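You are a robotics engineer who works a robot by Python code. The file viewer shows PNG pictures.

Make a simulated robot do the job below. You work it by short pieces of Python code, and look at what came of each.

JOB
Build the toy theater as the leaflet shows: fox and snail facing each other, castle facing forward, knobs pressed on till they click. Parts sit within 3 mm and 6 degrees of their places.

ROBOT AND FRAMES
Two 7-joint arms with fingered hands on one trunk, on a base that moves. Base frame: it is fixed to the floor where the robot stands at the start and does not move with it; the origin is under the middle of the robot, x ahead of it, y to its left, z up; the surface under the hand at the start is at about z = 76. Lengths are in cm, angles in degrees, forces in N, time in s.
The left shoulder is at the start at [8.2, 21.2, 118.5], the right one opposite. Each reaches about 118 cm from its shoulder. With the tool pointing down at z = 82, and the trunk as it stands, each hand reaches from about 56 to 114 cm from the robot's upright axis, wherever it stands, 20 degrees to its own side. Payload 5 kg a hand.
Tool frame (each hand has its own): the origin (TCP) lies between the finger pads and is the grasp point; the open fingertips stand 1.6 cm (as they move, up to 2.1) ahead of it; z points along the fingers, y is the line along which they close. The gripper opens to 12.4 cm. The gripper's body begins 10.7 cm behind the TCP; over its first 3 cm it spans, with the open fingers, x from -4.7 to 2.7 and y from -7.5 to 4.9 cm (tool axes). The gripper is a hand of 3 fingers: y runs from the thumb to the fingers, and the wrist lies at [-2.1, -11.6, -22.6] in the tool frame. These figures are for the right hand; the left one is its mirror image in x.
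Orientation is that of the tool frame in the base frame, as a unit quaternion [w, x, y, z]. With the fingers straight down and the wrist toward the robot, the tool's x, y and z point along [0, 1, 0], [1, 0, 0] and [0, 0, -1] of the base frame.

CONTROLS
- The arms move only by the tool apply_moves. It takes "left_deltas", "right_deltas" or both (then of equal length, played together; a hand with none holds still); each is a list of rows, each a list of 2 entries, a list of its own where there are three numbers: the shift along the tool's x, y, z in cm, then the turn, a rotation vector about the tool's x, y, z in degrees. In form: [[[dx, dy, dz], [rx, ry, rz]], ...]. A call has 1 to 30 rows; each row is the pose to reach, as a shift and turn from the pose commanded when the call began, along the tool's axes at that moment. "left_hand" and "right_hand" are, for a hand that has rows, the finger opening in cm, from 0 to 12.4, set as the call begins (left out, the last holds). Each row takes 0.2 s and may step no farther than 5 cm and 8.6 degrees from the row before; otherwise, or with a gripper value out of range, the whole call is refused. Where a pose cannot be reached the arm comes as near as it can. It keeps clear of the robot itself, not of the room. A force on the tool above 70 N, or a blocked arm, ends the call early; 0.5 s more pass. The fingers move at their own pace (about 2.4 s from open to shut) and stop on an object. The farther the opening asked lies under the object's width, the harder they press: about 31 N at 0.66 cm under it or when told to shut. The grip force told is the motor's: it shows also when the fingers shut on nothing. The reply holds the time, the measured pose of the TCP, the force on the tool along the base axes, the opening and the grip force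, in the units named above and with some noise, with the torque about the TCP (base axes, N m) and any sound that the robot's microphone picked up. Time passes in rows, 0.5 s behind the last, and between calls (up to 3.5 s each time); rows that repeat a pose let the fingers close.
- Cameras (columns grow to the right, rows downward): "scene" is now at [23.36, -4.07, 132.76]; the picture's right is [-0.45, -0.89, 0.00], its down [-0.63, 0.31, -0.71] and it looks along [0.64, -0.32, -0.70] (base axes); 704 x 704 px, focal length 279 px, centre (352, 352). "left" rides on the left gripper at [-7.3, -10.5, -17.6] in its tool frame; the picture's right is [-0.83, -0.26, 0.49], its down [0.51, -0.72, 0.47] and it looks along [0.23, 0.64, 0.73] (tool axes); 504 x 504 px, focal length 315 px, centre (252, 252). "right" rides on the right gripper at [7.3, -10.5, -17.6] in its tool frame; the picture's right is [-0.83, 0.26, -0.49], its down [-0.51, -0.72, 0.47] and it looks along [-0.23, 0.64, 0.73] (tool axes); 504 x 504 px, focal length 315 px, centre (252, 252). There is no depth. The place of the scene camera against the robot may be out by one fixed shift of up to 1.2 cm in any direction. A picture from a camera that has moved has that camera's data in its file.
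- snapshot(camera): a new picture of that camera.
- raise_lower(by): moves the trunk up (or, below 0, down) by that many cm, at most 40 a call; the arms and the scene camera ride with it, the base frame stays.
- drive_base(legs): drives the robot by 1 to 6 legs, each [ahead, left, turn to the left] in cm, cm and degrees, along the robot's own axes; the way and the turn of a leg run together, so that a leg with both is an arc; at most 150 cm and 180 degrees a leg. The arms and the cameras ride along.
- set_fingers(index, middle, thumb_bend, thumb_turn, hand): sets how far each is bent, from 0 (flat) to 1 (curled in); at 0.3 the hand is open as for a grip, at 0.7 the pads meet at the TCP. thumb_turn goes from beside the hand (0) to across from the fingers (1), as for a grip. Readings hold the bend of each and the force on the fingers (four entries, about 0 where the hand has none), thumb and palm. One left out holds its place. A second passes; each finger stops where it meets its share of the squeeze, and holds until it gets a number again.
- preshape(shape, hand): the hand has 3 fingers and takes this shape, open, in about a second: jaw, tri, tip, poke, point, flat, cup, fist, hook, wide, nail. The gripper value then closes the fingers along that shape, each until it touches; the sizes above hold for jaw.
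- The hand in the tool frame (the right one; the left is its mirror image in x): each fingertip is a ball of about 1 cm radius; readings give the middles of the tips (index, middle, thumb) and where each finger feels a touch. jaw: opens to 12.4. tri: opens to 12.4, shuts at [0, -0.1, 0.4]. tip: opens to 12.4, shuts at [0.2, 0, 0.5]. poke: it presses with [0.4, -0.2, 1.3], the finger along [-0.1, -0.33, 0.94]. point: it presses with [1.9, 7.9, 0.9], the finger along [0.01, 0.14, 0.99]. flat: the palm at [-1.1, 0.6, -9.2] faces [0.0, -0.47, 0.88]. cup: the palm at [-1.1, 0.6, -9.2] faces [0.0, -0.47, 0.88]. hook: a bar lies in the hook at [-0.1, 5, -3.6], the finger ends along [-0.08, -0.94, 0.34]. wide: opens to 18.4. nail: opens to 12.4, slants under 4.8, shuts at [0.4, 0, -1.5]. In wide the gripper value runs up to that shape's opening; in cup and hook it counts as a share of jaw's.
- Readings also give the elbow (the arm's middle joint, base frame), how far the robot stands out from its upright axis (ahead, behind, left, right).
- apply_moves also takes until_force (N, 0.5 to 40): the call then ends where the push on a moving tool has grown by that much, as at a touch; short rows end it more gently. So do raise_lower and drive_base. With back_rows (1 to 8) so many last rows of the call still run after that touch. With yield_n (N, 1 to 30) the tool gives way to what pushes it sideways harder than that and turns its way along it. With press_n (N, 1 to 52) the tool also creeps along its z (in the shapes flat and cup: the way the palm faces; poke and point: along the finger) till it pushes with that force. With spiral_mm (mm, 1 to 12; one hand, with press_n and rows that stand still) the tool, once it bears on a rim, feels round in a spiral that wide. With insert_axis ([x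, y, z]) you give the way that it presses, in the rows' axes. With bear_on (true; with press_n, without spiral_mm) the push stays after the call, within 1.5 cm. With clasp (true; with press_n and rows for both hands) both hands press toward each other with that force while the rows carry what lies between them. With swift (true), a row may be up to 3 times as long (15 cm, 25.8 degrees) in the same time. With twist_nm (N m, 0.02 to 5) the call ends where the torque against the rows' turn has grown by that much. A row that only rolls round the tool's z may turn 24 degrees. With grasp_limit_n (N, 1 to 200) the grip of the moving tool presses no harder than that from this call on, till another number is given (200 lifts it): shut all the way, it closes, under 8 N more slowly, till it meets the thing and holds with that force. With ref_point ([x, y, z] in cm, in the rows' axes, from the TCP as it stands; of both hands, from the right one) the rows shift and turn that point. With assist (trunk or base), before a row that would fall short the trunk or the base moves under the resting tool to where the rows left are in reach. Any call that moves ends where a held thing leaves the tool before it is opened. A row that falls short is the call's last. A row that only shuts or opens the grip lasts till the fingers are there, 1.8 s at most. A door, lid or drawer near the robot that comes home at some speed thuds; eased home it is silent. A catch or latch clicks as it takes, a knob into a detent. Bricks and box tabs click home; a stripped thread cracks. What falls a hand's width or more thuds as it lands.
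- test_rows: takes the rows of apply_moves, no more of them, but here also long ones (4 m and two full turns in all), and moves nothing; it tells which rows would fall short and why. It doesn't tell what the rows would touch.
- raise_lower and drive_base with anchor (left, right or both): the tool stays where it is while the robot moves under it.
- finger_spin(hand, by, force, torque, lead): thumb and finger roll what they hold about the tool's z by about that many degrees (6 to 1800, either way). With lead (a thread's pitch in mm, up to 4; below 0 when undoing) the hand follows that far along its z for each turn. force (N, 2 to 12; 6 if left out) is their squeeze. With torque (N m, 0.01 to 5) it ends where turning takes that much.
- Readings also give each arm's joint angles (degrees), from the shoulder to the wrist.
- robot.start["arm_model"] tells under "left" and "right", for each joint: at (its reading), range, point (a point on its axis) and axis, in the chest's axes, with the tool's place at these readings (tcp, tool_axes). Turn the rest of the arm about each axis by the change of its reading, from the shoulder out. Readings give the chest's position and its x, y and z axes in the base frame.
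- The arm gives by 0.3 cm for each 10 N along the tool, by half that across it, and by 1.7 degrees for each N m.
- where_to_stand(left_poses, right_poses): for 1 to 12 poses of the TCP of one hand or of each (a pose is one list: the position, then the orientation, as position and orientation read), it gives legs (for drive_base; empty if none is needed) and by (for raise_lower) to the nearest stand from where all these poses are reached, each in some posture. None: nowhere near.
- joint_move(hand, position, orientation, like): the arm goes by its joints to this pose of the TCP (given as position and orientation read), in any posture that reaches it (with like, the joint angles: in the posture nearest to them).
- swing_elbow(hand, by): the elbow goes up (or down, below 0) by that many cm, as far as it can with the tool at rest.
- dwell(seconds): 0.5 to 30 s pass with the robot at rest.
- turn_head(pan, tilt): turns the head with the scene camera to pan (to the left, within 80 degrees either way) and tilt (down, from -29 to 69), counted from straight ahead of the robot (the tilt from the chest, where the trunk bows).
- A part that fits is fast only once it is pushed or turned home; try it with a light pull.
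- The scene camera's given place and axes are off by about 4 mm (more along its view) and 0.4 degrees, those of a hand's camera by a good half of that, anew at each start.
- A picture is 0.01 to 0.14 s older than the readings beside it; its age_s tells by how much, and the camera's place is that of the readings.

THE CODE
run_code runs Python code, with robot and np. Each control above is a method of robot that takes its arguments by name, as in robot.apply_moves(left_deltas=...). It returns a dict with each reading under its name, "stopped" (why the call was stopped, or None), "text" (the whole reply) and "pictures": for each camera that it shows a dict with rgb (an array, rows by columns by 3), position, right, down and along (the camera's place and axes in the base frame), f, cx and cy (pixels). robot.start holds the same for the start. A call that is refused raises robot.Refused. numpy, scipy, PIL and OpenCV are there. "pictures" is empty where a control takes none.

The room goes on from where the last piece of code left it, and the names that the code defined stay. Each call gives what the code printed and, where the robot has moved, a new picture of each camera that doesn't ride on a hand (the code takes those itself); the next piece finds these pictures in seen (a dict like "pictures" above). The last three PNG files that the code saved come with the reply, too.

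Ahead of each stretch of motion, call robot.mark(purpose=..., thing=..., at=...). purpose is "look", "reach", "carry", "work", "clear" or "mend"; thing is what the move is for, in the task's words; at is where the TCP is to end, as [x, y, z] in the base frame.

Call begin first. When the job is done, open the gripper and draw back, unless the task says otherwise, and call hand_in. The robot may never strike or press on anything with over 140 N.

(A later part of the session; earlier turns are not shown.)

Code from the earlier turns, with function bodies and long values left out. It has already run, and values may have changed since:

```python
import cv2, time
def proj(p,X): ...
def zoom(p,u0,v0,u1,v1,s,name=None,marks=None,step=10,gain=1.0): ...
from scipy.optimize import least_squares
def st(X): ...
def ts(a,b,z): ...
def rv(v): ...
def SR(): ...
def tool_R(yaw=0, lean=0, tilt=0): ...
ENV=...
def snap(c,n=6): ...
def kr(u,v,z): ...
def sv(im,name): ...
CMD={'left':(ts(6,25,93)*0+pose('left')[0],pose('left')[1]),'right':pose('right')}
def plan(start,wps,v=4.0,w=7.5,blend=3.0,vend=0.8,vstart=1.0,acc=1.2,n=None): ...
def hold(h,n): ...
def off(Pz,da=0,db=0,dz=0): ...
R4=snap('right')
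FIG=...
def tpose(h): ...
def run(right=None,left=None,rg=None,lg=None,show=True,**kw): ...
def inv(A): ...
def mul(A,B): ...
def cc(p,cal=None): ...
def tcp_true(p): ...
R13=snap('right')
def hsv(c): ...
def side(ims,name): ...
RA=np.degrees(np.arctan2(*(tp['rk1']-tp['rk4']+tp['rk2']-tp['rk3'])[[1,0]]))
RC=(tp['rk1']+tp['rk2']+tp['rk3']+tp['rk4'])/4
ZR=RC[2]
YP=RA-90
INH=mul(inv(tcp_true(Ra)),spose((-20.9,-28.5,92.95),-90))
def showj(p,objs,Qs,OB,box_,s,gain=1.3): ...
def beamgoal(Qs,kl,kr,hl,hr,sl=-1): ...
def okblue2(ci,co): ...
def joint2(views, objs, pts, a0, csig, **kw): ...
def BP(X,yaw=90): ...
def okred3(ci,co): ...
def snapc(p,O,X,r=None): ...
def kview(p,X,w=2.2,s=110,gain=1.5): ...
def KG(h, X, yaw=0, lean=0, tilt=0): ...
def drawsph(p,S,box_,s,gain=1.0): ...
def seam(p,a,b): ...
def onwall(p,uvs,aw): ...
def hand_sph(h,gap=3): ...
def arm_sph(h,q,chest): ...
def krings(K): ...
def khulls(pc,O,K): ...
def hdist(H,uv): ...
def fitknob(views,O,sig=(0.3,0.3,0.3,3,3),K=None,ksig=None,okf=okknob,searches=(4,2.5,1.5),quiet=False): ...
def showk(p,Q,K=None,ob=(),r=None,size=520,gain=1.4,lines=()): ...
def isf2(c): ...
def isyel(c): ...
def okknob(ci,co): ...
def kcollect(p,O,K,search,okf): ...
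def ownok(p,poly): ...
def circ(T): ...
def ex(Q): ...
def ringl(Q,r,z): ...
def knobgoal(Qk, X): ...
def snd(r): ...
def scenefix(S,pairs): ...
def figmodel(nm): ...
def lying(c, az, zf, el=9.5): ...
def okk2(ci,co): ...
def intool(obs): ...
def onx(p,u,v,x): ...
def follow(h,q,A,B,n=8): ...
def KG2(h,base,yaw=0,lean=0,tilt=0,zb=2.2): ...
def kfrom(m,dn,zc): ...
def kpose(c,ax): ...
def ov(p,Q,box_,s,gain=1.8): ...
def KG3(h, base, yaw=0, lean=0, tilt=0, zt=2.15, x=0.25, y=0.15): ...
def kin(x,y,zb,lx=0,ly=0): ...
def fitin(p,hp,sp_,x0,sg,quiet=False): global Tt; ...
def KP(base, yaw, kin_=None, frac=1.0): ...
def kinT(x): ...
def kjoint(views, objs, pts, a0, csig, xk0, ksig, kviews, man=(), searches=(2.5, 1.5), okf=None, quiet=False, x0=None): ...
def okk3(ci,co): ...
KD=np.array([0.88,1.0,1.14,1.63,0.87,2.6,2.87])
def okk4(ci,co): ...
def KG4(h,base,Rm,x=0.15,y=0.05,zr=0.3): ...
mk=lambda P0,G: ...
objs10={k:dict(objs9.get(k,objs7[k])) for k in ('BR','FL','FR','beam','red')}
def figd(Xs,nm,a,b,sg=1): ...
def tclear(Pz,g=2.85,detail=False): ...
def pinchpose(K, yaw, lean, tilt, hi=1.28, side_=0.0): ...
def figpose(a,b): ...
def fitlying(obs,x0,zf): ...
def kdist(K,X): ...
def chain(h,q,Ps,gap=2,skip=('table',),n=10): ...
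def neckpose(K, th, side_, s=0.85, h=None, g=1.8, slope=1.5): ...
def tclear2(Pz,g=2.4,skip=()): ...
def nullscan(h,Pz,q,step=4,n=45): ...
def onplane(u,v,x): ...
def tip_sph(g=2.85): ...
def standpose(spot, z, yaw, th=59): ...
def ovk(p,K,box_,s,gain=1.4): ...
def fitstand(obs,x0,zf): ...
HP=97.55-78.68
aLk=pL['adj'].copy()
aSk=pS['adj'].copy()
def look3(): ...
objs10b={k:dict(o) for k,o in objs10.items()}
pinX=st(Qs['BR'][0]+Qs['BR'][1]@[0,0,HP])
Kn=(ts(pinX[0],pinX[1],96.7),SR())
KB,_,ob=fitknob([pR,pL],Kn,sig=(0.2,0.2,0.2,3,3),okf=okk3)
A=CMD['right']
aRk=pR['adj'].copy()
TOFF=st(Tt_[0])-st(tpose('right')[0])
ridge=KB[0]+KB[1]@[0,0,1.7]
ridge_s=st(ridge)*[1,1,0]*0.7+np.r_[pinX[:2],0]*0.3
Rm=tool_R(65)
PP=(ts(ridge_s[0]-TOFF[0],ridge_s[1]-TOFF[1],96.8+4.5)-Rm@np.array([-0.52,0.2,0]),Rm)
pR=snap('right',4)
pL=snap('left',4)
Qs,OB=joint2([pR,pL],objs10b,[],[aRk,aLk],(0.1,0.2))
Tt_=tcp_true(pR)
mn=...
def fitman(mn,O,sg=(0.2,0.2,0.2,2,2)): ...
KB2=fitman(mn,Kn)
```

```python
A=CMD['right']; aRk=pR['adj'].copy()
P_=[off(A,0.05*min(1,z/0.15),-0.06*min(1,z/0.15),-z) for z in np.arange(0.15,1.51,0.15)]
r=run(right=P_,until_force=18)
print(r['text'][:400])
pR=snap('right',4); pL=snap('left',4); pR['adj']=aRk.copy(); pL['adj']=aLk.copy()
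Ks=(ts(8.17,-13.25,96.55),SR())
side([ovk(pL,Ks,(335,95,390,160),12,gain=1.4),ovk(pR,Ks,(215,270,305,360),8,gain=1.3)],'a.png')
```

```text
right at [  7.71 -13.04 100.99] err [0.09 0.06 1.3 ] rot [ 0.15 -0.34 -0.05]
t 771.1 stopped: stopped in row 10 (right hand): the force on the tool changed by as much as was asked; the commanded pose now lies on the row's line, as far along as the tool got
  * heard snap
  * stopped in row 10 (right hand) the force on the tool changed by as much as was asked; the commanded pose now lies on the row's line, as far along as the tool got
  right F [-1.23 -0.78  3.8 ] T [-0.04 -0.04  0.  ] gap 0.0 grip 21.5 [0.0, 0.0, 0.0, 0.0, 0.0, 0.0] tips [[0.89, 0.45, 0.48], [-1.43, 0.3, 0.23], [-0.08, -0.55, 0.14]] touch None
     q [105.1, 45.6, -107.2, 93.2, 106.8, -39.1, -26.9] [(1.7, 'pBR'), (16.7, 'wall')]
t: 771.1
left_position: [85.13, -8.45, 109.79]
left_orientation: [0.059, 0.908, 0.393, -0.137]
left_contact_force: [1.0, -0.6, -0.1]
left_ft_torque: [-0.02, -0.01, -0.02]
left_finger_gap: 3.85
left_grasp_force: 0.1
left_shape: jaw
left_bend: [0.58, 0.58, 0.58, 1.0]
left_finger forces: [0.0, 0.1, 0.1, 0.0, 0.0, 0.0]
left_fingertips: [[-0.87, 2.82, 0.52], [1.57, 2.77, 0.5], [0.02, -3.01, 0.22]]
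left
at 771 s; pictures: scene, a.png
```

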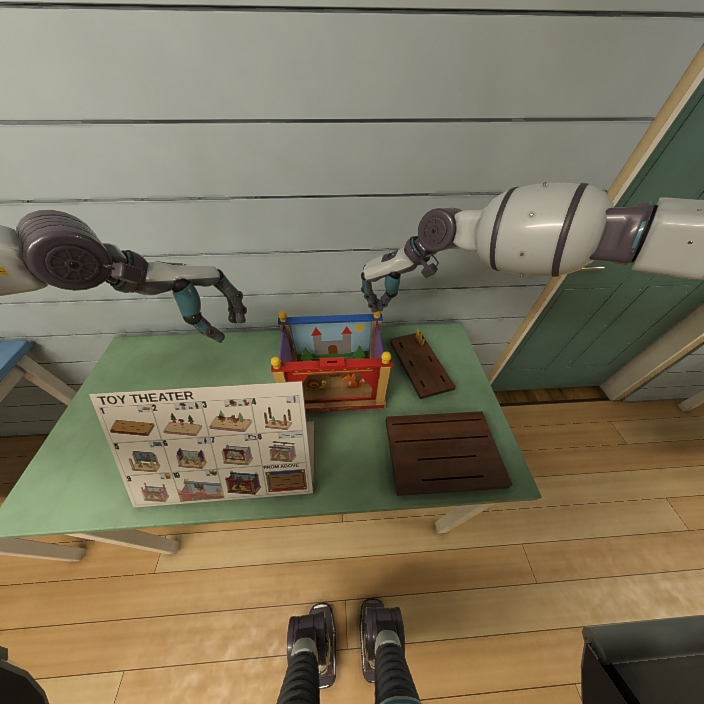

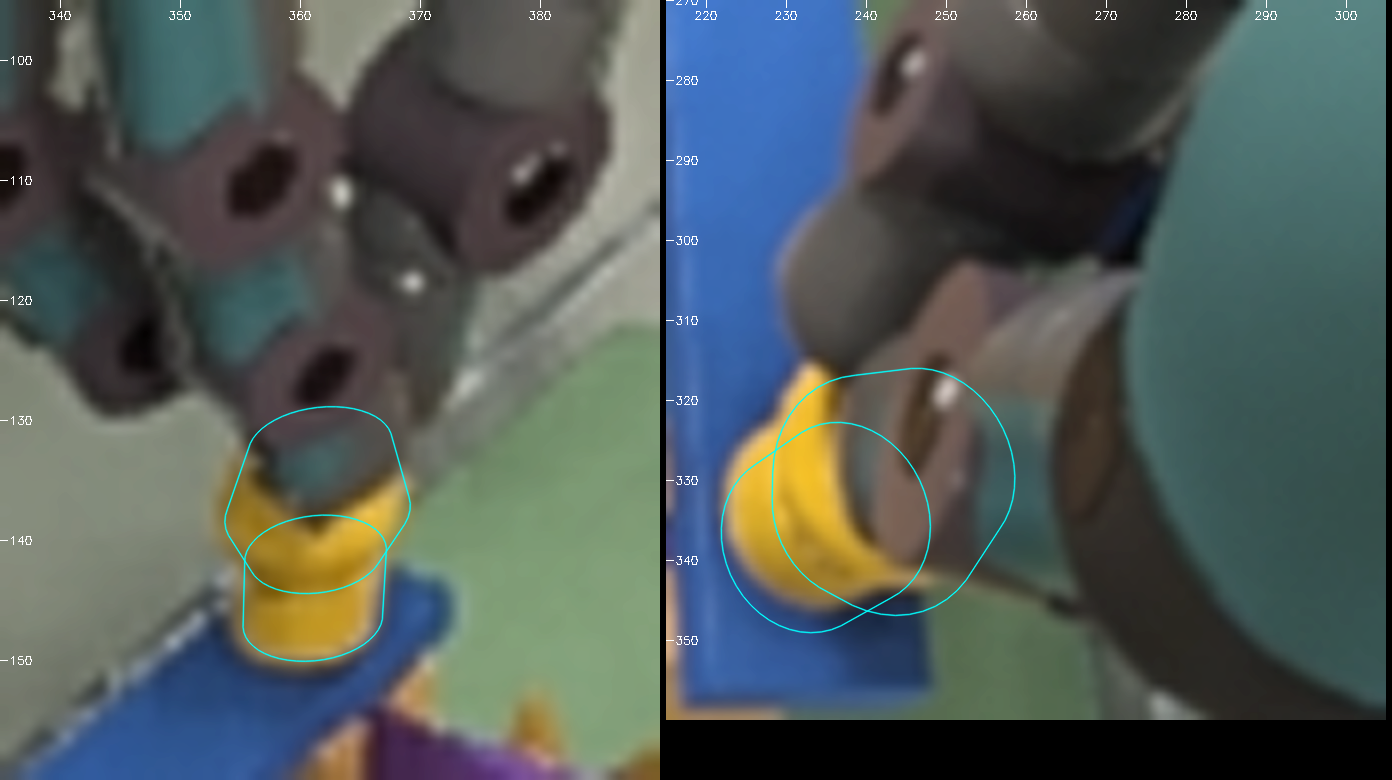

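```python
A=CMD['right']
robot.mark(purpose='work',thing='knob',at=[float(x) for x in ts(7.85,-13.1,98.45)])
r=run(right=[off(A,0.05,0,0.3)]*3,rg=3.4,grasp_limit_n=5)
pR=snap('right',5); pL=snap('left',5); pR['adj']=aRk.copy(); pL['adj']=aLk.copy()
Qs,OB=joint2([pR,pL],objs10b,[],[aRk,aLk],(0.1,0.2))
KB,_,ob=fitknob([pR,pL],Ks,sig=(0.2,0.2,0.1,1,1),okf=okk3)
Tt_=tcp_true(pR); print('TCP true',st(Tt_[0]),'reading',st(tpose('right')[0]),'knob in tool',mul(inv(Tt_),KB)[0], 'beam',st(Qs['beam'][0]))
side([showk(pR,KB,ob=ob),showk(pL,KB,ob=ob)],'a.png')
```

```text
right at [  7.7  -13.01 101.04] err [-0.07  0.03 -0.25] rot [-0.02  0.43  0.01]
t 772.2 stopped: None
  right F [ 0.19 -0.21  0.1 ] T [-0.01  0.01  0.  ] gap 3.38 grip 0.0 [0.0, 0.0, 0.1, 0.1, 0.0, 0.1] tips [[0.93, 2.72, 0.49], [-1.55, 2.66, 0.49], [-0.01, -2.76, 0.25]] touch None
     q [105.0, 45.5, -106.9, 93.0, 107.3, -39.7, -27.1] [(2.1, 'pBR'), (16.6, 'wall')]
edges [('r', 'BR', 9), ('r', 'FL', 9), ('r', 'beam', 72), ('r', 'red', 60), ('l', 'BR', 1), ('l', 'FL', 14), ('l', 'FR', 17), ('l', 'beam', 29), ('l', 'red', 109)]
pts 
right adj [ 0.03 -0.05  0.  ] [-0.06  0.03 -0.02]
left adj [-0.02 -0.02 -0.02] [-0.   -0.06 -0.04]
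knob n [[10, 27], [12, 17]] rms 0.41 base [  8.14 -13.06  96.69] ridge [  8.17 -13.05  98.39] lean(a,b) [1.2 0.4] sd [0.02 0.01 0.02 0.67 0.6 ] 
TCP true [  7.64 -13.06 101.13] reading [  7.7  -13.01 101.04] knob in tool [-0.44  0.18  4.45] beam [ 8.36  0.05 95.68]
at 772 s; pictures: scene, a.png
```

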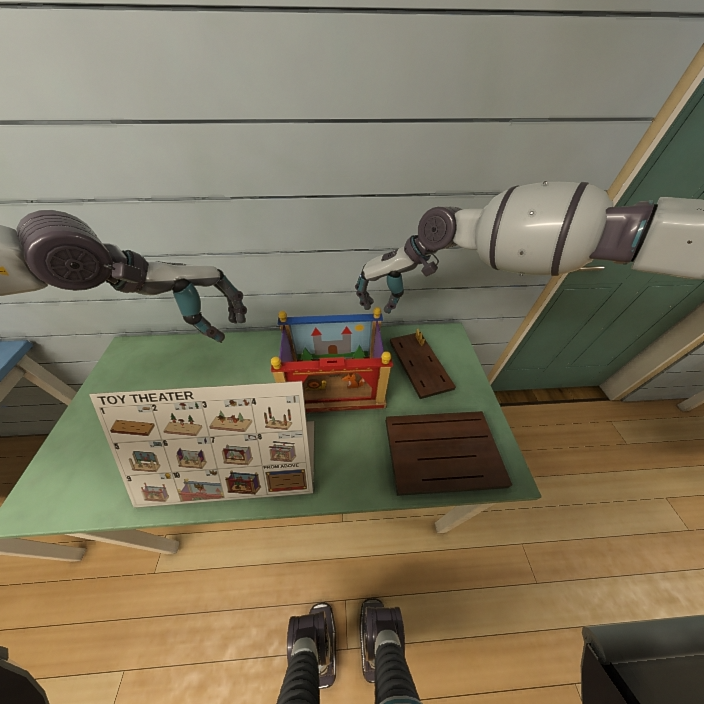

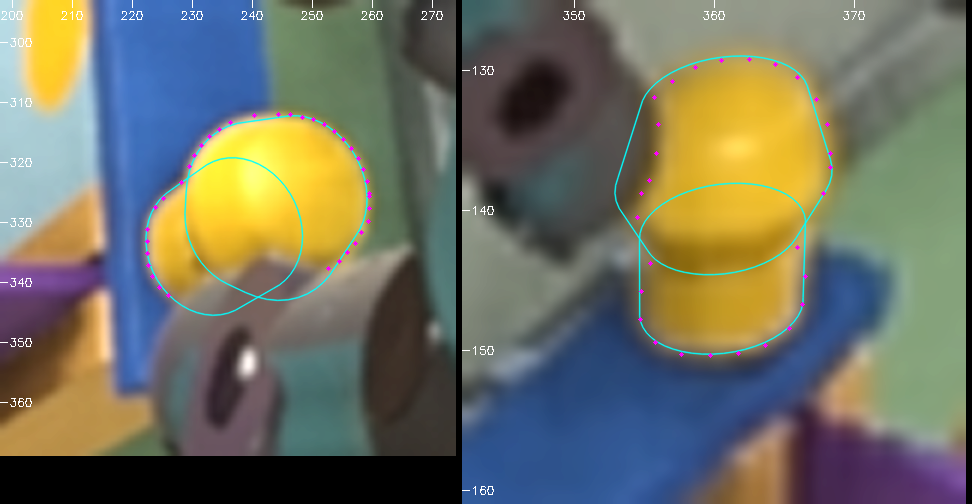

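```python
A=CMD['right']; aRk=pR['adj'].copy(); pL_seat=pL
GP=off(A,0.14,0.0,98.5-A[0][2])
r=run(right=plan(A,[GP],v=0.8,vstart=0.5,vend=0.2,acc=0.3),until_force=2)
pR=snap('right',3); pR['adj']=aRk.copy(); print('knob in tool',mul(inv(tcp_true(pR)),KB)[0])
if r.get('right_touch') is None and CMD['right'][0][2]<98.8:
    r=run(right=hold('right',5),rg=0,grasp_limit_n=5)
    tp=r.get('right_touch')
    if tp and all(t is not None for t in tp): print(circ(tp))
pL0=snap('left',4); pS0=snap('scene')
side([zoom(pL0,335,110,390,170,12,gain=1.4),zoom(pS0,360,294,396,330,19,gain=1.4)],'a.png')
```

```text
right at [  7.88 -13.05  98.7 ] err [ 0.05 -0.04  0.2 ] rot [-0.03  0.06  0.06]
t 773.7 stopped: None
  right F [ 0.32 -0.01  0.1 ] T [ 0.02 -0.01 -0.04] gap 3.39 grip 0.0 [0.0, 0.0, 0.1, 0.0, 0.0, 0.1] tips [[0.93, 2.72, 0.49], [-1.55, 2.66, 0.49], [-0.01, -2.76, 0.25]] touch None
     q [102.7, 45.1, -106.6, 91.8, 106.7, -38.6, -28.1] [(0.2, 'pBR'), (16.5, 'wall')]
knob in tool [-0.26  0.15  2.1 ]
right at [  8.01 -13.11  98.51] err [ 0.13 -0.06 -0.19] rot [ 0.07 -0.09 -0.04]
t 775.8 stopped: None
  right F [-0.25  0.12  0.18] T [0.04 0.01 0.  ] gap 1.3 grip 5.0 [2.4, 2.2, 0.0, 0.0, 3.9, 0.1] tips [[0.88, 1.55, 0.45], [-1.57, 1.48, 0.49], [0.06, -1.73, 0.29]] touch [[0.46, 0.94, 0.18], [-1.02, 0.9, 0.19], [-0.06, -0.91, 0.05]]
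     q [102.6, 45.0, -106.6, 91.8, 106.7, -38.6, -28.2] [(-0.6, 'pBR'), (16.5, 'wall')]
(array([-0.26,  0.14]), np.float64(1.0726502683912098))
at 776 s; pictures: scene, a.png
```

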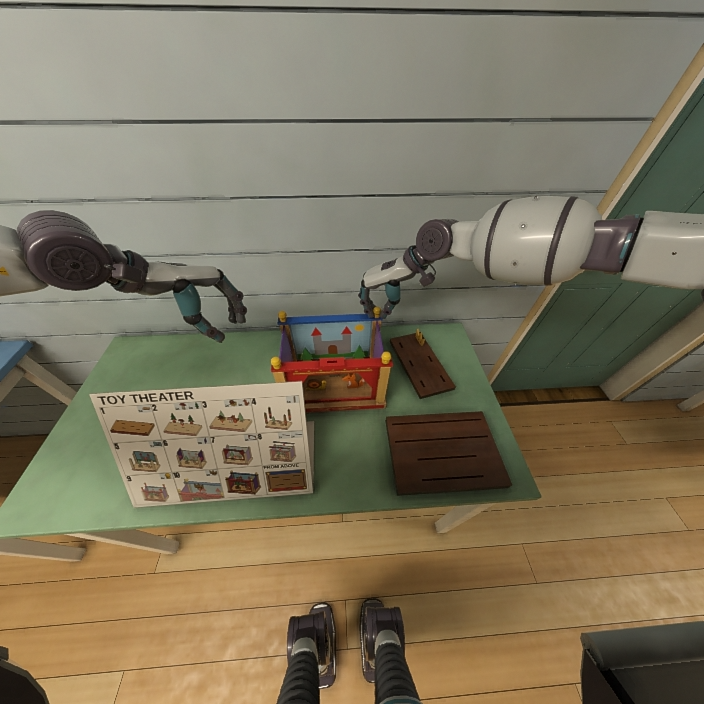

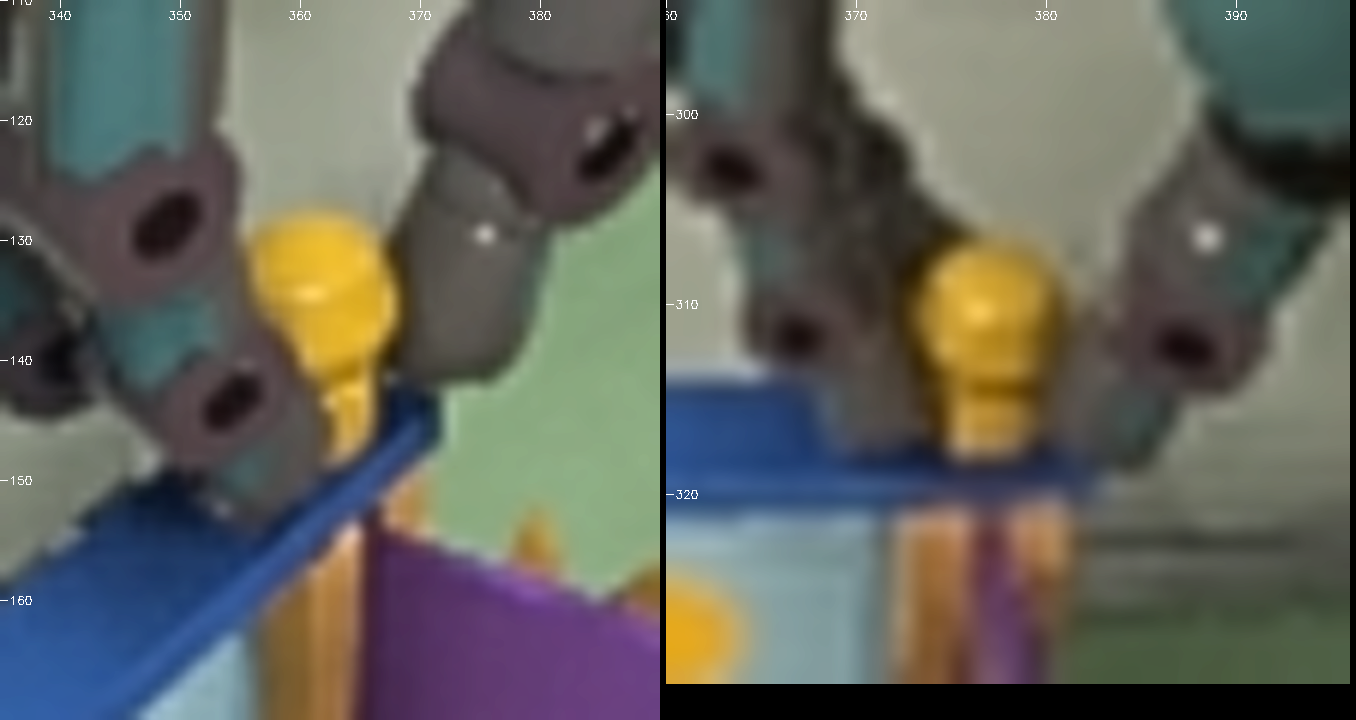

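```python
A0=CMD['right']
r=run(right=[off(A0,-0.03,0,z) for z in (0.15,0.3,0.3,0.3,0.3)])
pL1=snap('left',4); pS1=snap('scene')
side([zoom(pL_seat,335,110,390,170,11,gain=1.4),zoom(pL0,335,110,390,170,11,gain=1.4),zoom(pL1,335,110,390,170,11,gain=1.4)],'a.png')
side([zoom(pS0,360,294,396,330,19,gain=1.4),zoom(pS1,360,294,396,330,19,gain=1.4)],'b.png')
```

```text
right at [  7.83 -13.15  98.75] err [-0.15 -0.04 -0.06] rot [-0.03  0.14 -0.1 ]
t 777.1 stopped: None
  right F [ 0.48 -0.06 -0.32] T [-0.01 -0.02  0.  ] gap 1.3 grip 4.4 [2.5, 2.1, 0.0, 0.0, 4.0, 0.0] tips [[0.88, 1.55, 0.45], [-1.57, 1.48, 0.49], [0.06, -1.73, 0.29]] touch [[0.52, 0.95, 0.27], [-1.04, 1.04, 0.21], [-0.16, -0.81, -0.02]]
     q [102.8, 45.2, -106.6, 92.0, 106.6, -38.7, -28.0] [(-0.4, 'pBR'), (16.5, 'wall')]
at 777 s; pictures: scene, a.png, b.png
```

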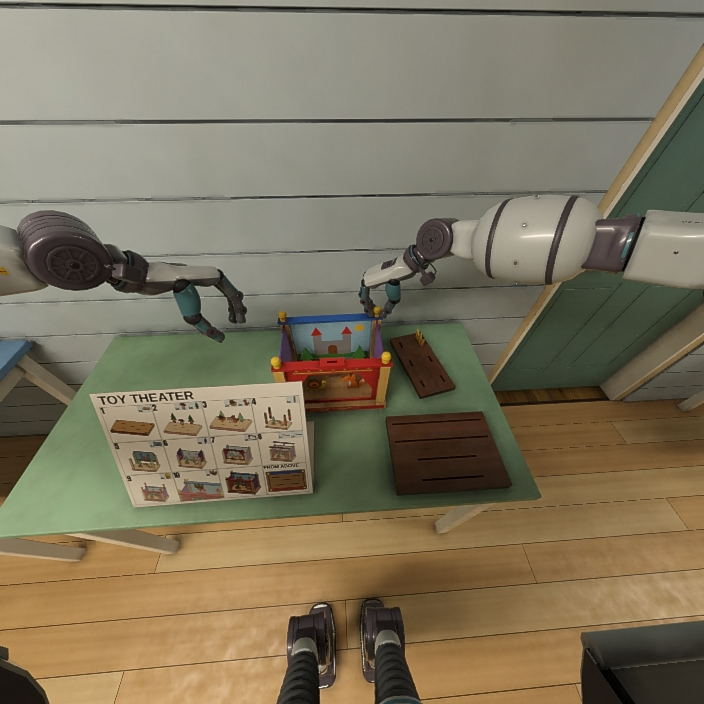

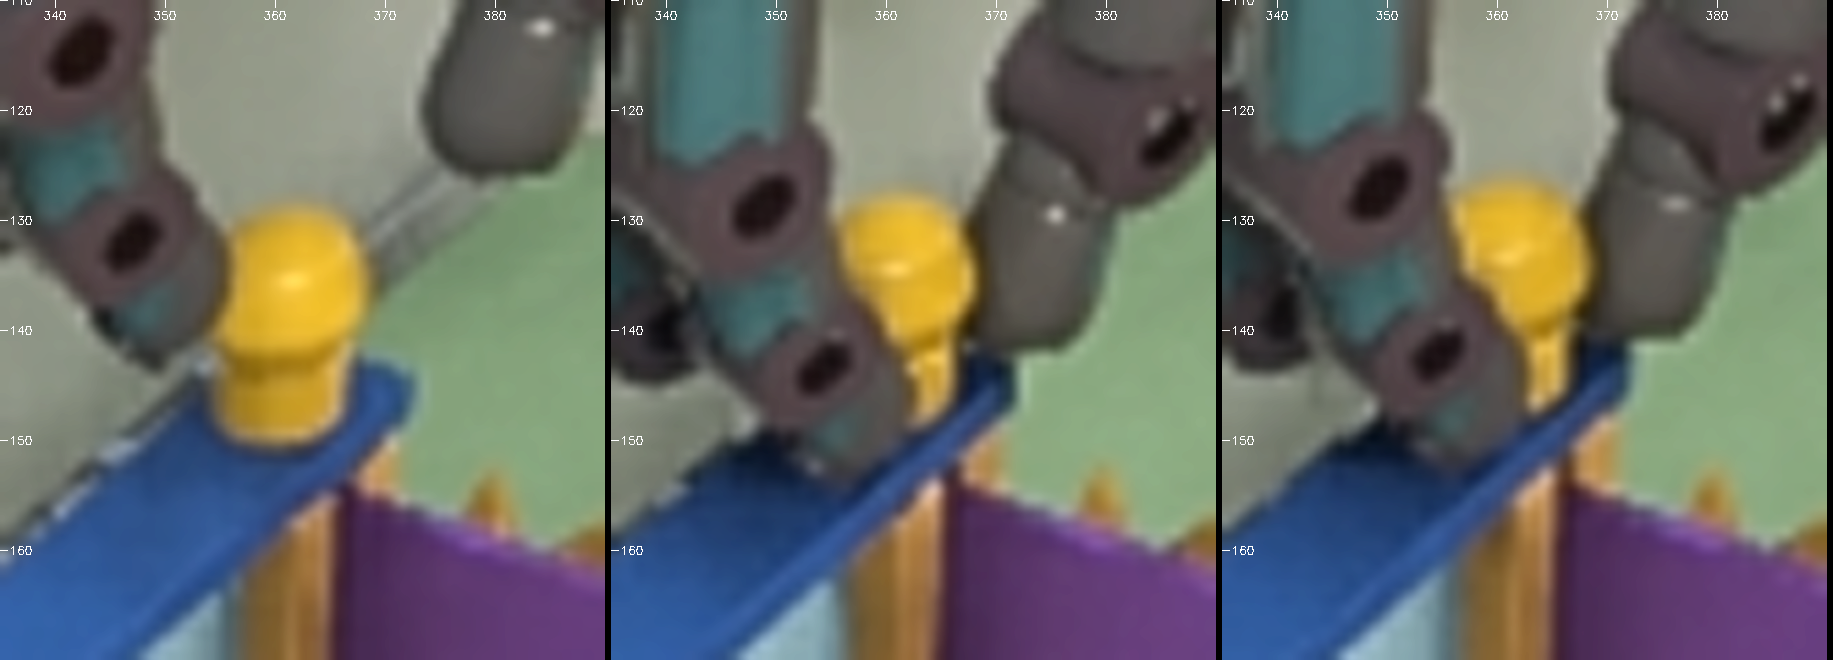

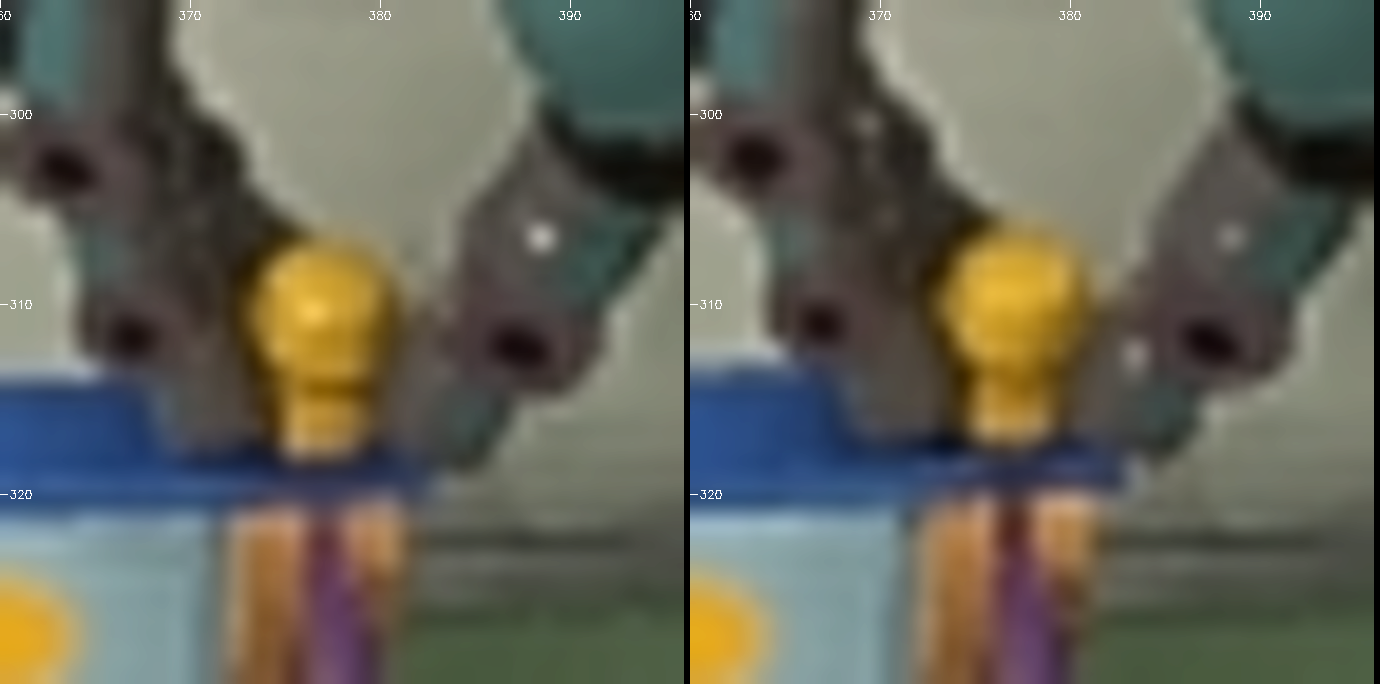

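```python
A=CMD['right']
r=run(right=[off(A,0.02,-0.04,-z) for z in (0.15,0.3,0.42)],until_force=2.5)
A=CMD['right']
robot.mark(purpose='clear',thing='knob',at=[float(x) for x in off(A,0,-1,4.6)[0]])
r=run(right=hold('right',2),rg=3.6)
A=CMD['right']
r=run(right=plan(A,[off(A,0,0,3.4),off(A,0.3,-2.0,5.0)],v=1.5,vstart=0.5,vend=0.6,blend=1.2))
pR=snap('right',5); pL=snap('left',5); pS=snap('scene')
ENV_keys=list(ENV); print(ENV['kFR'],ENV['crown'],ENV['frack'])
side([zoom(pL,335,110,390,170,11,gain=1.4),zoom(pS,360,294,440,360,10,gain=1.4)],'a.png'); sv(cv2.resize(pR['rgb'],None,fx=2,fy=2,interpolation=cv2.INTER_CUBIC),'b.png')
```

```text
right at [  7.78 -13.1   98.44] err [-0.07  0.1   0.11] rot [0.06 0.04 0.08]
t 778.0 stopped: None
  right F [0.51 0.04 1.  ] T [ 0.01 -0.02 -0.02] gap 1.28 grip 5.1 [3.5, 2.0, 0.0, 0.1, 3.4, 0.0] tips [[0.84, 1.43, 0.53], [-1.65, 1.45, 0.41], [0.14, -1.69, 0.27]] touch [[0.56, 1.03, 0.6], [-1.01, 0.85, 0.15], [-0.1, -0.85, -0.03]]
     q [103.1, 45.0, -107.5, 91.9, 107.2, -38.0, -28.4] [(-0.8, 'pBR'), (16.6, 'wall')]
right at [  7.8  -13.08  98.47] err [0.02 0.02 0.03] rot [ 0.03 -0.03  0.01]
t 779.9 stopped: None
  right F [0.15 0.25 0.91] T [0.07 0.02 0.  ] gap 3.65 grip 0.1 [1.5, 0.0, 0.0, 0.1, 0.1, 0.0] tips [[0.81, 2.64, 0.51], [-1.59, 2.87, 0.47], [-0.05, -2.85, 0.34]] touch [[1.32, 2.76, 1.71], None, None]
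     q [103.1, 45.0, -107.5, 91.9, 107.2, -38.0, -28.4] [(0.2, 'blue'), (16.6, 'wall')]
right at [  8.24 -15.13 103.28] err [ 0.14 -0.04 -0.19] rot [-0.15 -0.16  0.06]
t 781.6 stopped: None
  right F [-0.12 -0.66 -0.1 ] T [0.01 0.02 0.01] gap 3.68 grip 0.1 [0.0, 0.0, 0.0, 0.0, 0.0, 0.0] tips [[0.74, 2.82, 0.48], [-1.59, 2.87, 0.47], [-0.05, -2.85, 0.34]] touch None
     q [106.3, 47.4, -105.8, 92.7, 109.5, -42.4, -29.5] [(4.3, 'pBR'), (16.2, 'wall')]
(array([ -8.2, -13.2,  98. ]), array([1.1 , 1.1 , 1.45]), array([[1., 0., 0.],
       [0., 1., 0.],
       [0., 0., 1.]])) (array([ 15.18, -30.52,  79.68]), array([2.6, 0.3, 2.1]), array([[ 0.97, -0.22,  0.  ],
       [ 0.22,  0.97,  0.  ],
       [ 0.  ,  0.  ,  1.  ]])) (array([  6.11, -29.02,  76.68]), array([12.5,  6. ,  0.9]), array([[ 0.97, -0.22,  0.  ],
       [ 0.22,  0.97,  0.  ],
       [ 0.  ,  0.  ,  1.  ]]))
at 782 s; pictures: scene, a.png, b.png
```

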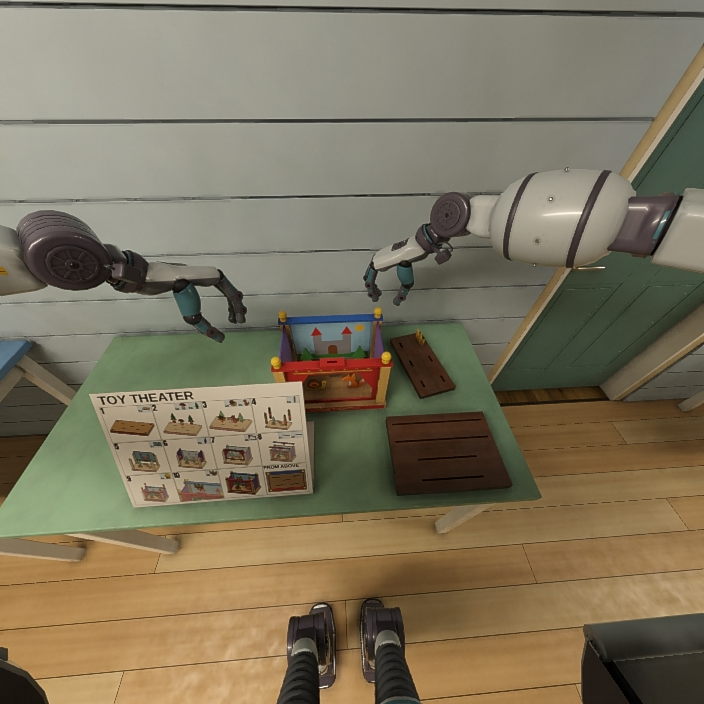

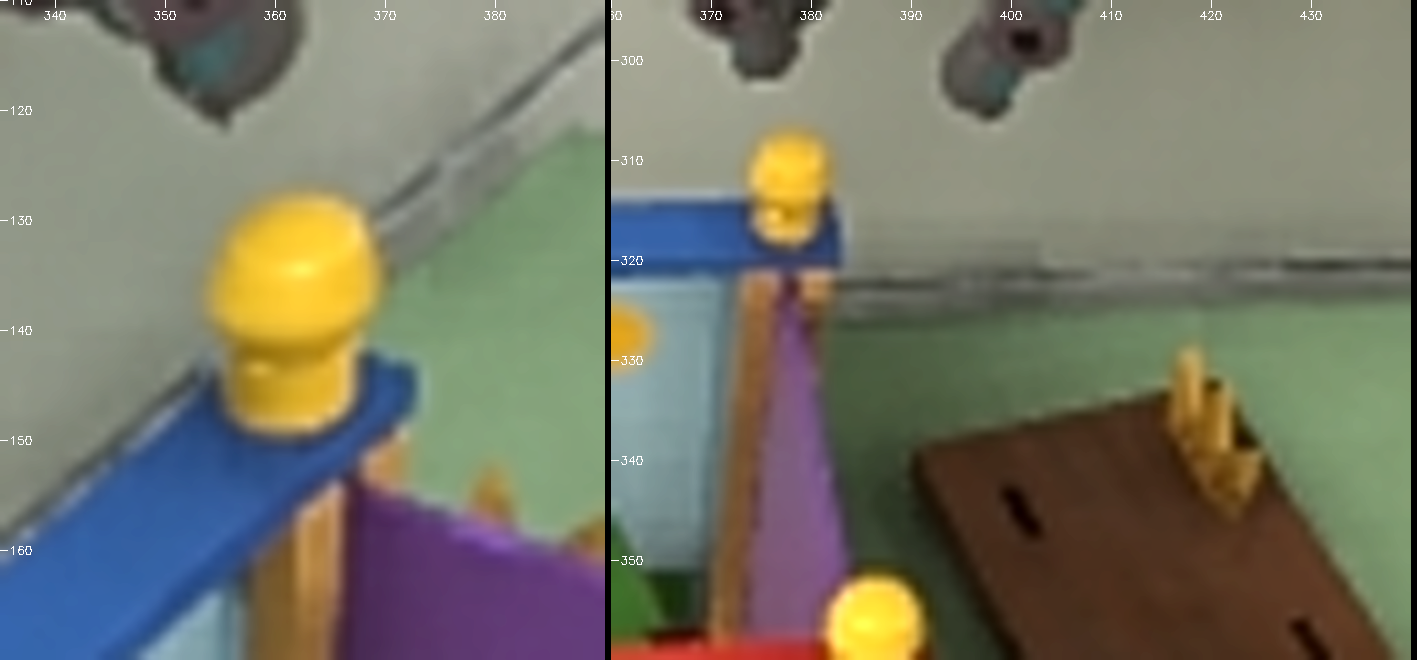

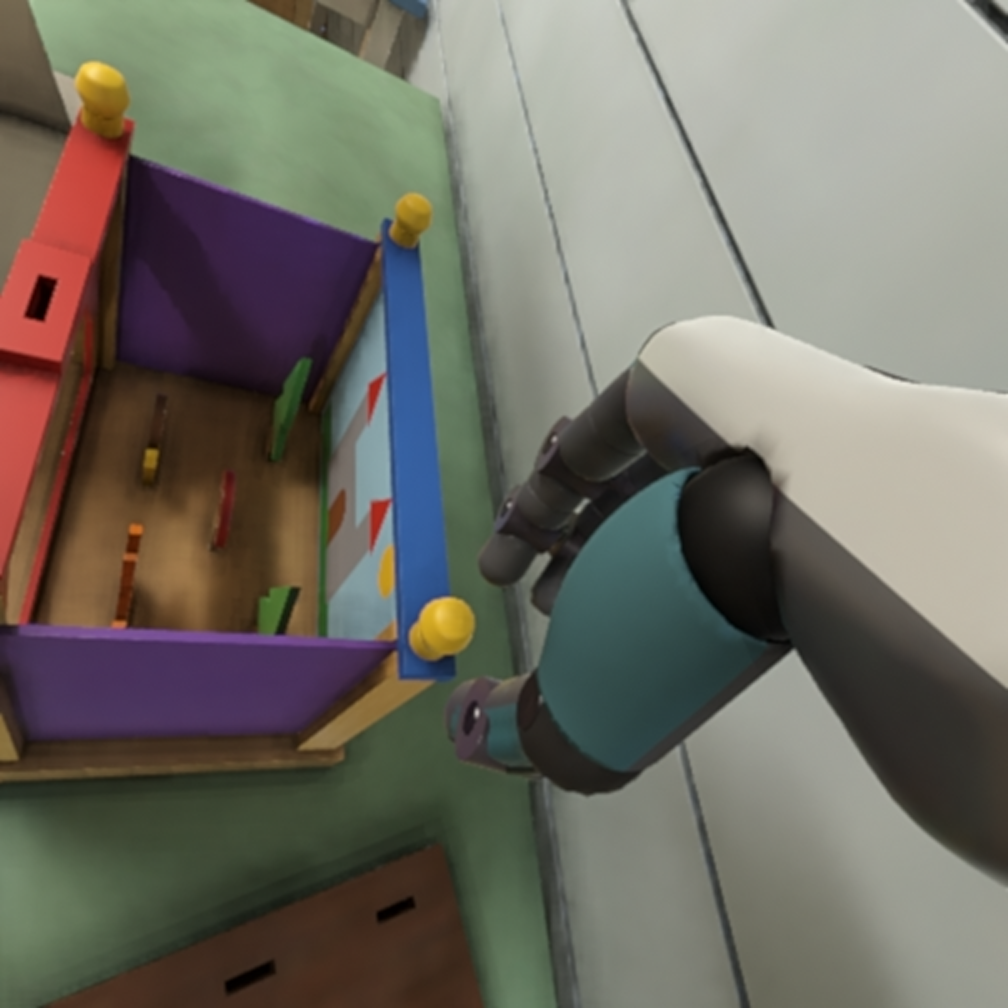

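```python
def shift_of(pa,pb,box_):
    A_=cv2.cvtColor(pa['rgb'].astype(np.uint8),cv2.COLOR_RGB2GRAY).astype(np.float32); B_=cv2.cvtColor(pb['rgb'].astype(np.uint8),cv2.COLOR_RGB2GRAY).astype(np.float32)
    m=np.zeros_like(A_,np.uint8); m[box_[1]:box_[3],box_[0]:box_[2]]=1
    u0,v0,u1,v1=box_; Wm=np.array([[1,0,u0],[0,1,v0]],np.float32)
    cc_,Wm=cv2.findTransformECC(A_[v0:v1,u0:u1],B_,Wm,cv2.MOTION_TRANSLATION,(3,100,1e-5),None,1)
    return (Wm[:,2]-[u0,v0]).round(2),round(cc_,3)
for nm,bx in (('FR knob',(460,155,495,195)),('slot',(400,232,425,255)),('BR knob',(356,127,372,153)),('beam mid',(300,175,330,205)),('wall top',(375,150,400,168)),('castle',(310,190,345,235))):
    try: print(nm,shift_of(pL_seat,pL,bx))
    except Exception as e: print(nm,'x')
pR['adj']=aRk.copy(); pL['adj']=aLk.copy(); pS['adj']=aSk.copy()
ob_={k:dict(o) for k,o in objs10.items()}
ob_['beam']['sig']=np.array([0.2,0.2,0.2,0.5,0.5,0.5])
Qs,OB=joint2([pR,pL,pS],ob_,[],[aRk,aLk,aSk],(0.1,0.15))
for k in ('beam','red'):
    print(k,[st(Qs[k][0]+Qs[k][1]@(Qs[k][1].T@SR()@np.array([0,s*13.2,0]))).round(2) for s in (1,-1)],Qs[k][1].T@SR())
for nm,c in (('BR',(8.2,-13.2)),('BL',(8.2,13.2)),('FL',(-8.2,13.2)),('FR',(-8.2,-13.2))):
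    try: print(nm,end=' '); Kx,_,ob=fitknob([pR,pL,pS],(ts(c[0],c[1],96.55),SR()),sig=(0.3,0.3,0.3,1,1),okf=okk3)
    except Exception as e: print(e)
side([showj(pR,ob_,Qs,OB,(160,80,260,390),3),showj(pL,ob_,Qs,OB,(240,120,400,290),5)],'a.png')
```

```text
FR knob (array([ 0.25, -0.46]), 0.99)
slot (array([ 0.13, -0.44]), 0.993)
BR knob (array([ 0.82, -0.96]), 0.967)
beam mid (array([-0.01, -0.32]), 0.991)
wall top (array([ 0.13, -0.45]), 0.985)
castle (array([-0.01, -0.34]), 0.998)
edges [('r', 'BR', 7), ('r', 'FL', 13), ('r', 'beam', 70), ('r', 'red', 36), ('l', 'BR', 1), ('l', 'FL', 14), ('l', 'FR', 16), ('l', 'beam', 33), ('l', 'red', 99), ('s', 'BR', 1), ('s', 'FL', 4), ('s', 'FR', 19), ('s', 'beam', 7), ('s', 'red', 40)]
pts 
right adj [-0.01 -0.03  0.02] [ 0.18 -0.02  0.17]
left adj [ 0.03  0.02 -0.08] [ 0.14 -0.02 -0.06]
scene adj [-0.06  0.   -0.01] [-0.01  0.06  0.06]
beam [array([ 8.46, 13.39, 95.57]), array([  8.46, -13.01,  95.57])] [[-0.  1.  0.]
 [-1. -0.  0.]
 [ 0. -0.  1.]]
red [array([-8.14, 13.14, 95.68]), array([ -8.14, -13.26,  95.68])] [[ 0.  1. -0.]
 [-1.  0.  0.]
 [ 0.  0.  1.]]
BR knob n [[13, 28], [12, 17], [6, 8]] rms 0.49 base [  8.17 -13.23  96.78] ridge [  8.19 -13.21  98.48] lean(a,b) [0.9 0.8] sd [0.02 0.01 0.03 0.65 0.65] 
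BL knob n [[13, 21], [0, 0], [6, 9]] rms 0.31 base [ 8.17 13.3  96.72] ridge [ 8.18 13.3  98.42] lean(a,b) [ 0.3 -0.1] sd [0.03 0.06 0.04 0.93 0.79] 
FL knob n [[19, 30], [12, 17], [7, 10]] rms 0.35 base [-8.18 13.24 96.63] ridge [-8.18 13.23 98.33] lean(a,b) [-0.2 -0.5] sd [0.01 0.01 0.01 0.67 0.59] 
FR knob n [[0, 0], [15, 23], [5, 9]] rms 0.2 base [ -8.32 -13.08  96.76] ridge [ -8.32 -13.09  98.46] lean(a,b) [ 0.  -0.3] sd [0.02 0.05 0.04 0.9  0.7 ]
at 782 s; pictures: a.png
```

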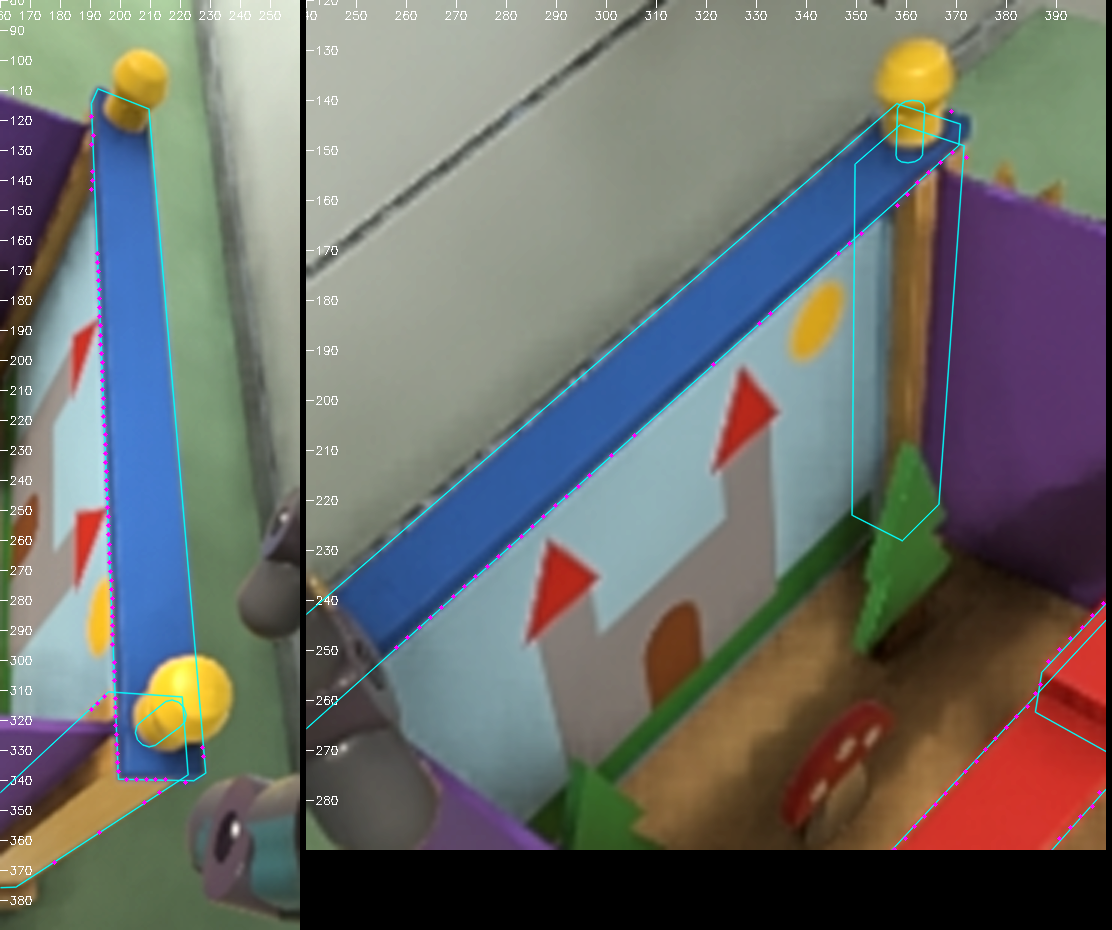

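```python
ENV['kBR']=(np.array([8.2,-13.2,98.]),np.array([1.1,1.1,1.45]),np.eye(3))
print(list(FIG), FIG.get('crown'))
print(INH)
side([zoom(pS,165,465,310,505,9,gain=1.1)],'a.png')
```

```text
['mush', 'tree', 'tab', 'snail', 'fox'] None
(array([0.53, 0.32, 1.3 ]), array([[-0.99, -0.03,  0.11],
       [-0.02,  0.99,  0.13],
       [-0.11,  0.13, -0.99]]))
at 782 s; pictures: a.png
```

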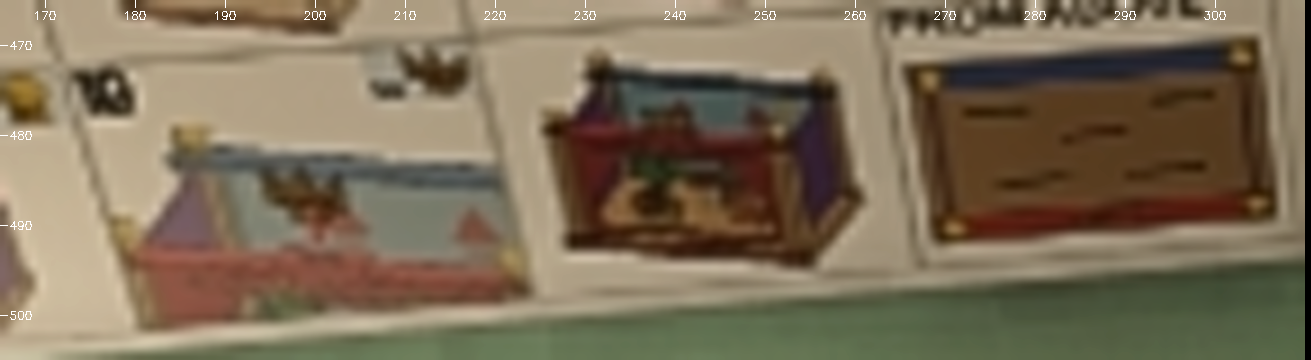

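```python
CC=ts(*kr(8.5,-3.49,0)[:2],79.3); Vd=SR()@rv([0,0,RA])@[0,1,0]
seen_ids={}
def walk(nm,v,d=0):
    if isinstance(v,dict):
        if 'rgb' in v and 'position' in v: seen_ids.setdefault(id(v),(nm,v))
        elif d<2:
            for k,x in list(v.items()): walk(f'{nm}[{k!r}]',x,d+1)
    elif isinstance(v,(list,tuple)) and d<2 and len(v)<60:
        for i,x in enumerate(v): walk(f'{nm}[{i}]',x,d+1)
for k,v in list(globals().items()):
    if k not in('seen_ids',) and not k.startswith('__'): walk(k,v)
cand=[]
for nm,p in seen_ids.values():
    try: pc=cc(p)
    except Exception: continue
    dv=np.array(pc['position'])-CC; D=np.linalg.norm(dv)
    if -dv@pc['along']<5: continue
    uv=proj(pc,CC); Wd=p['rgb'].shape[0]
    if uv.min()>15 and uv.max()<Wd-15 and D<60:
        px=p['rgb'][int(uv[1]),int(uv[0])]; cand.append((round(D),round(float(dv@Vd/D),2),nm,uv.round(0),px,p))
cand.sort(key=lambda c:c[0])
ims=[]
for c in cand:
    h,s,v=hsv(c[4].astype(float)); print(c[:5])
    if len(ims)<12 and s>0.45 and (h<62 or h>340):
        r_=int(315*4.2/c[0]); u,v_=[int(np.clip(x,r_,504-r_)) for x in c[3]]; im=cv2.resize(np.clip(c[5]['rgb'][v_-r_:v_+r_,u-r_:u+r_]*1.3,0,255).astype(np.uint8),(440,440),interpolation=cv2.INTER_CUBIC); cv2.putText(im,f'{c[2]} {c[1]}',(5,20),0,0.6,(255,255,255),1); ims.append(im)
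while len(ims)%4: ims.append(np.zeros((440,440,3),np.uint8))
sv(np.vstack([np.hstack(ims[i:i+4]) for i in range(0,len(ims),4)]),'a.png')
```

```text
(26, 0.67, 'R13', array([181., 209.]), array([91, 67, 21], dtype=uint8))
(27, -0.4, 'Rs', array([337., 370.]), array([69, 58, 38], dtype=uint8))
(28, 0.64, 'R5', array([260., 258.]), array([59, 62, 55], dtype=uint8))
(31, 0.56, 'R4', array([236., 280.]), array([131,  98,  38], dtype=uint8))
(39, -0.48, 'vs[42][1]', array([319., 303.]), array([47, 71, 68], dtype=uint8))
(39, -0.48, 'vs[45][1]', array([319., 303.]), array([45, 67, 65], dtype=uint8))
(50, 0.84, 'R7', array([452., 344.]), array([55, 52, 46], dtype=uint8))
(50, 0.84, 'R8', array([456., 345.]), array([54, 51, 45], dtype=uint8))
(50, 0.84, 'R12', array([456., 344.]), array([60, 57, 51], dtype=uint8))
(51, 0.84, 'R9', array([450., 346.]), array([55, 51, 45], dtype=uint8))
(51, 0.84, 'R10', array([449., 348.]), array([56, 53, 47], dtype=uint8))
(51, 0.84, 'R11', array([449., 347.]), array([59, 55, 48], dtype=uint8))
(54, 0.22, 'R3', array([105., 252.]), array([140, 106,  38], dtype=uint8))
(54, 0.34, 'vs[55][1]', array([267., 197.]), array([135,  99,  34], dtype=uint8))
at 782 s; pictures: a.png
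```

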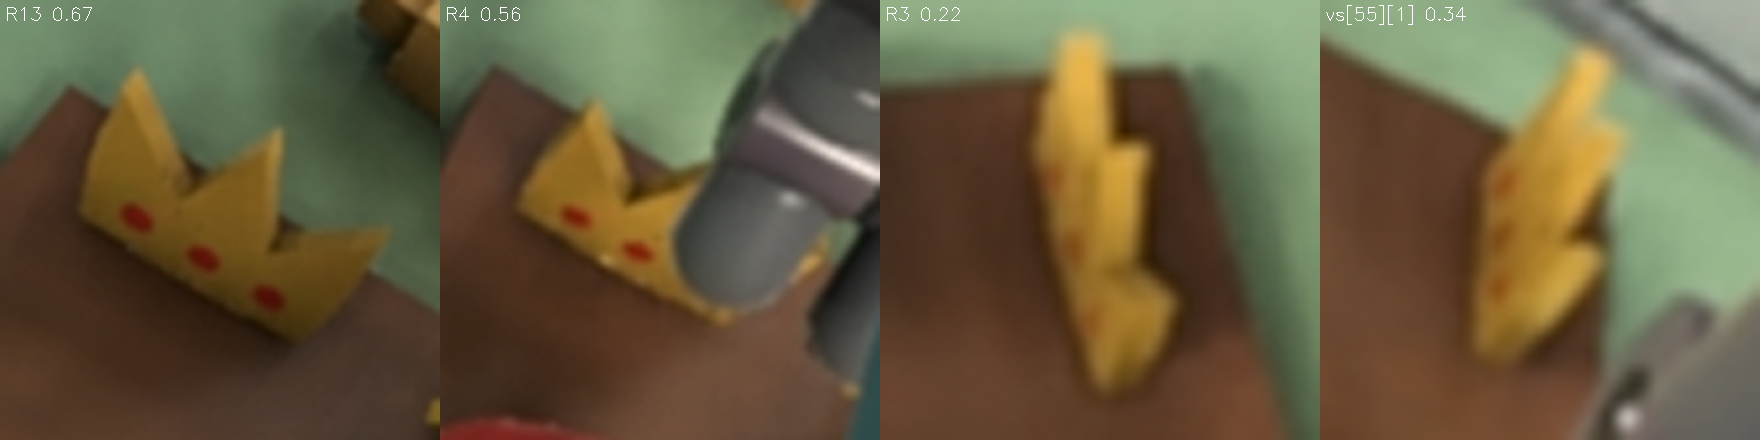

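```python
print(FIG['tab'],ZR,RA,YP,RC)
Ud=SR()@rv([0,0,RA])@[1,0,0]; Oc=ts(*kr(8.5,-3.49,0)[:2],ZR)
def rect_(p,O,U,V,xr,yr,s=110,gain=1.4):
    xs=np.arange(xr[0],xr[1],1/s); ys=np.arange(yr[1],yr[0],-1/s); X=O+xs[None,:,None]*U+ys[:,None,None]*V
    uv=proj(cc(p),X.reshape(-1,3)).reshape(len(ys),len(xs),2).astype(np.float32)-0.5
    im=np.clip(cv2.remap(p['rgb'].astype(np.float32),uv[...,0],uv[...,1],cv2.INTER_CUBIC)*gain,0,255).astype(np.uint8)
    for x in range(int(np.ceil(xr[0])),int(xr[1])+1): i=int((x-xr[0])*s); cv2.line(im,(i,0),(i,im.shape[0]),(255,255,255),1); cv2.putText(im,str(x),(i+2,12),0,0.45,(255,255,255),1)
    for y in range(int(np.ceil(yr[0])),int(yr[1])+1): j=int((yr[1]-y)*s); cv2.line(im,(0,j),(im.shape[1],j),(255,255,255),1); cv2.putText(im,str(y),(2,j-2),0,0.45,(255,255,255),1)
    return im
side([rect_(p,Oc+Vd*0.275,-Ud,np.array([0,0,1.]),(-3.8,3.8),(-1,5)) for p in (R13,R4)],'a.png')
```

```text
[array([[-1.15,  0.  ],
       [-1.15, -1.25],
       [ 1.15, -1.25],
       [ 1.15,  0.  ]])] 77.58489399538097 12.955643586997034 -77.04435641300296 [  6.11 -29.02   0.  ]
at 782 s; pictures: a.png
```

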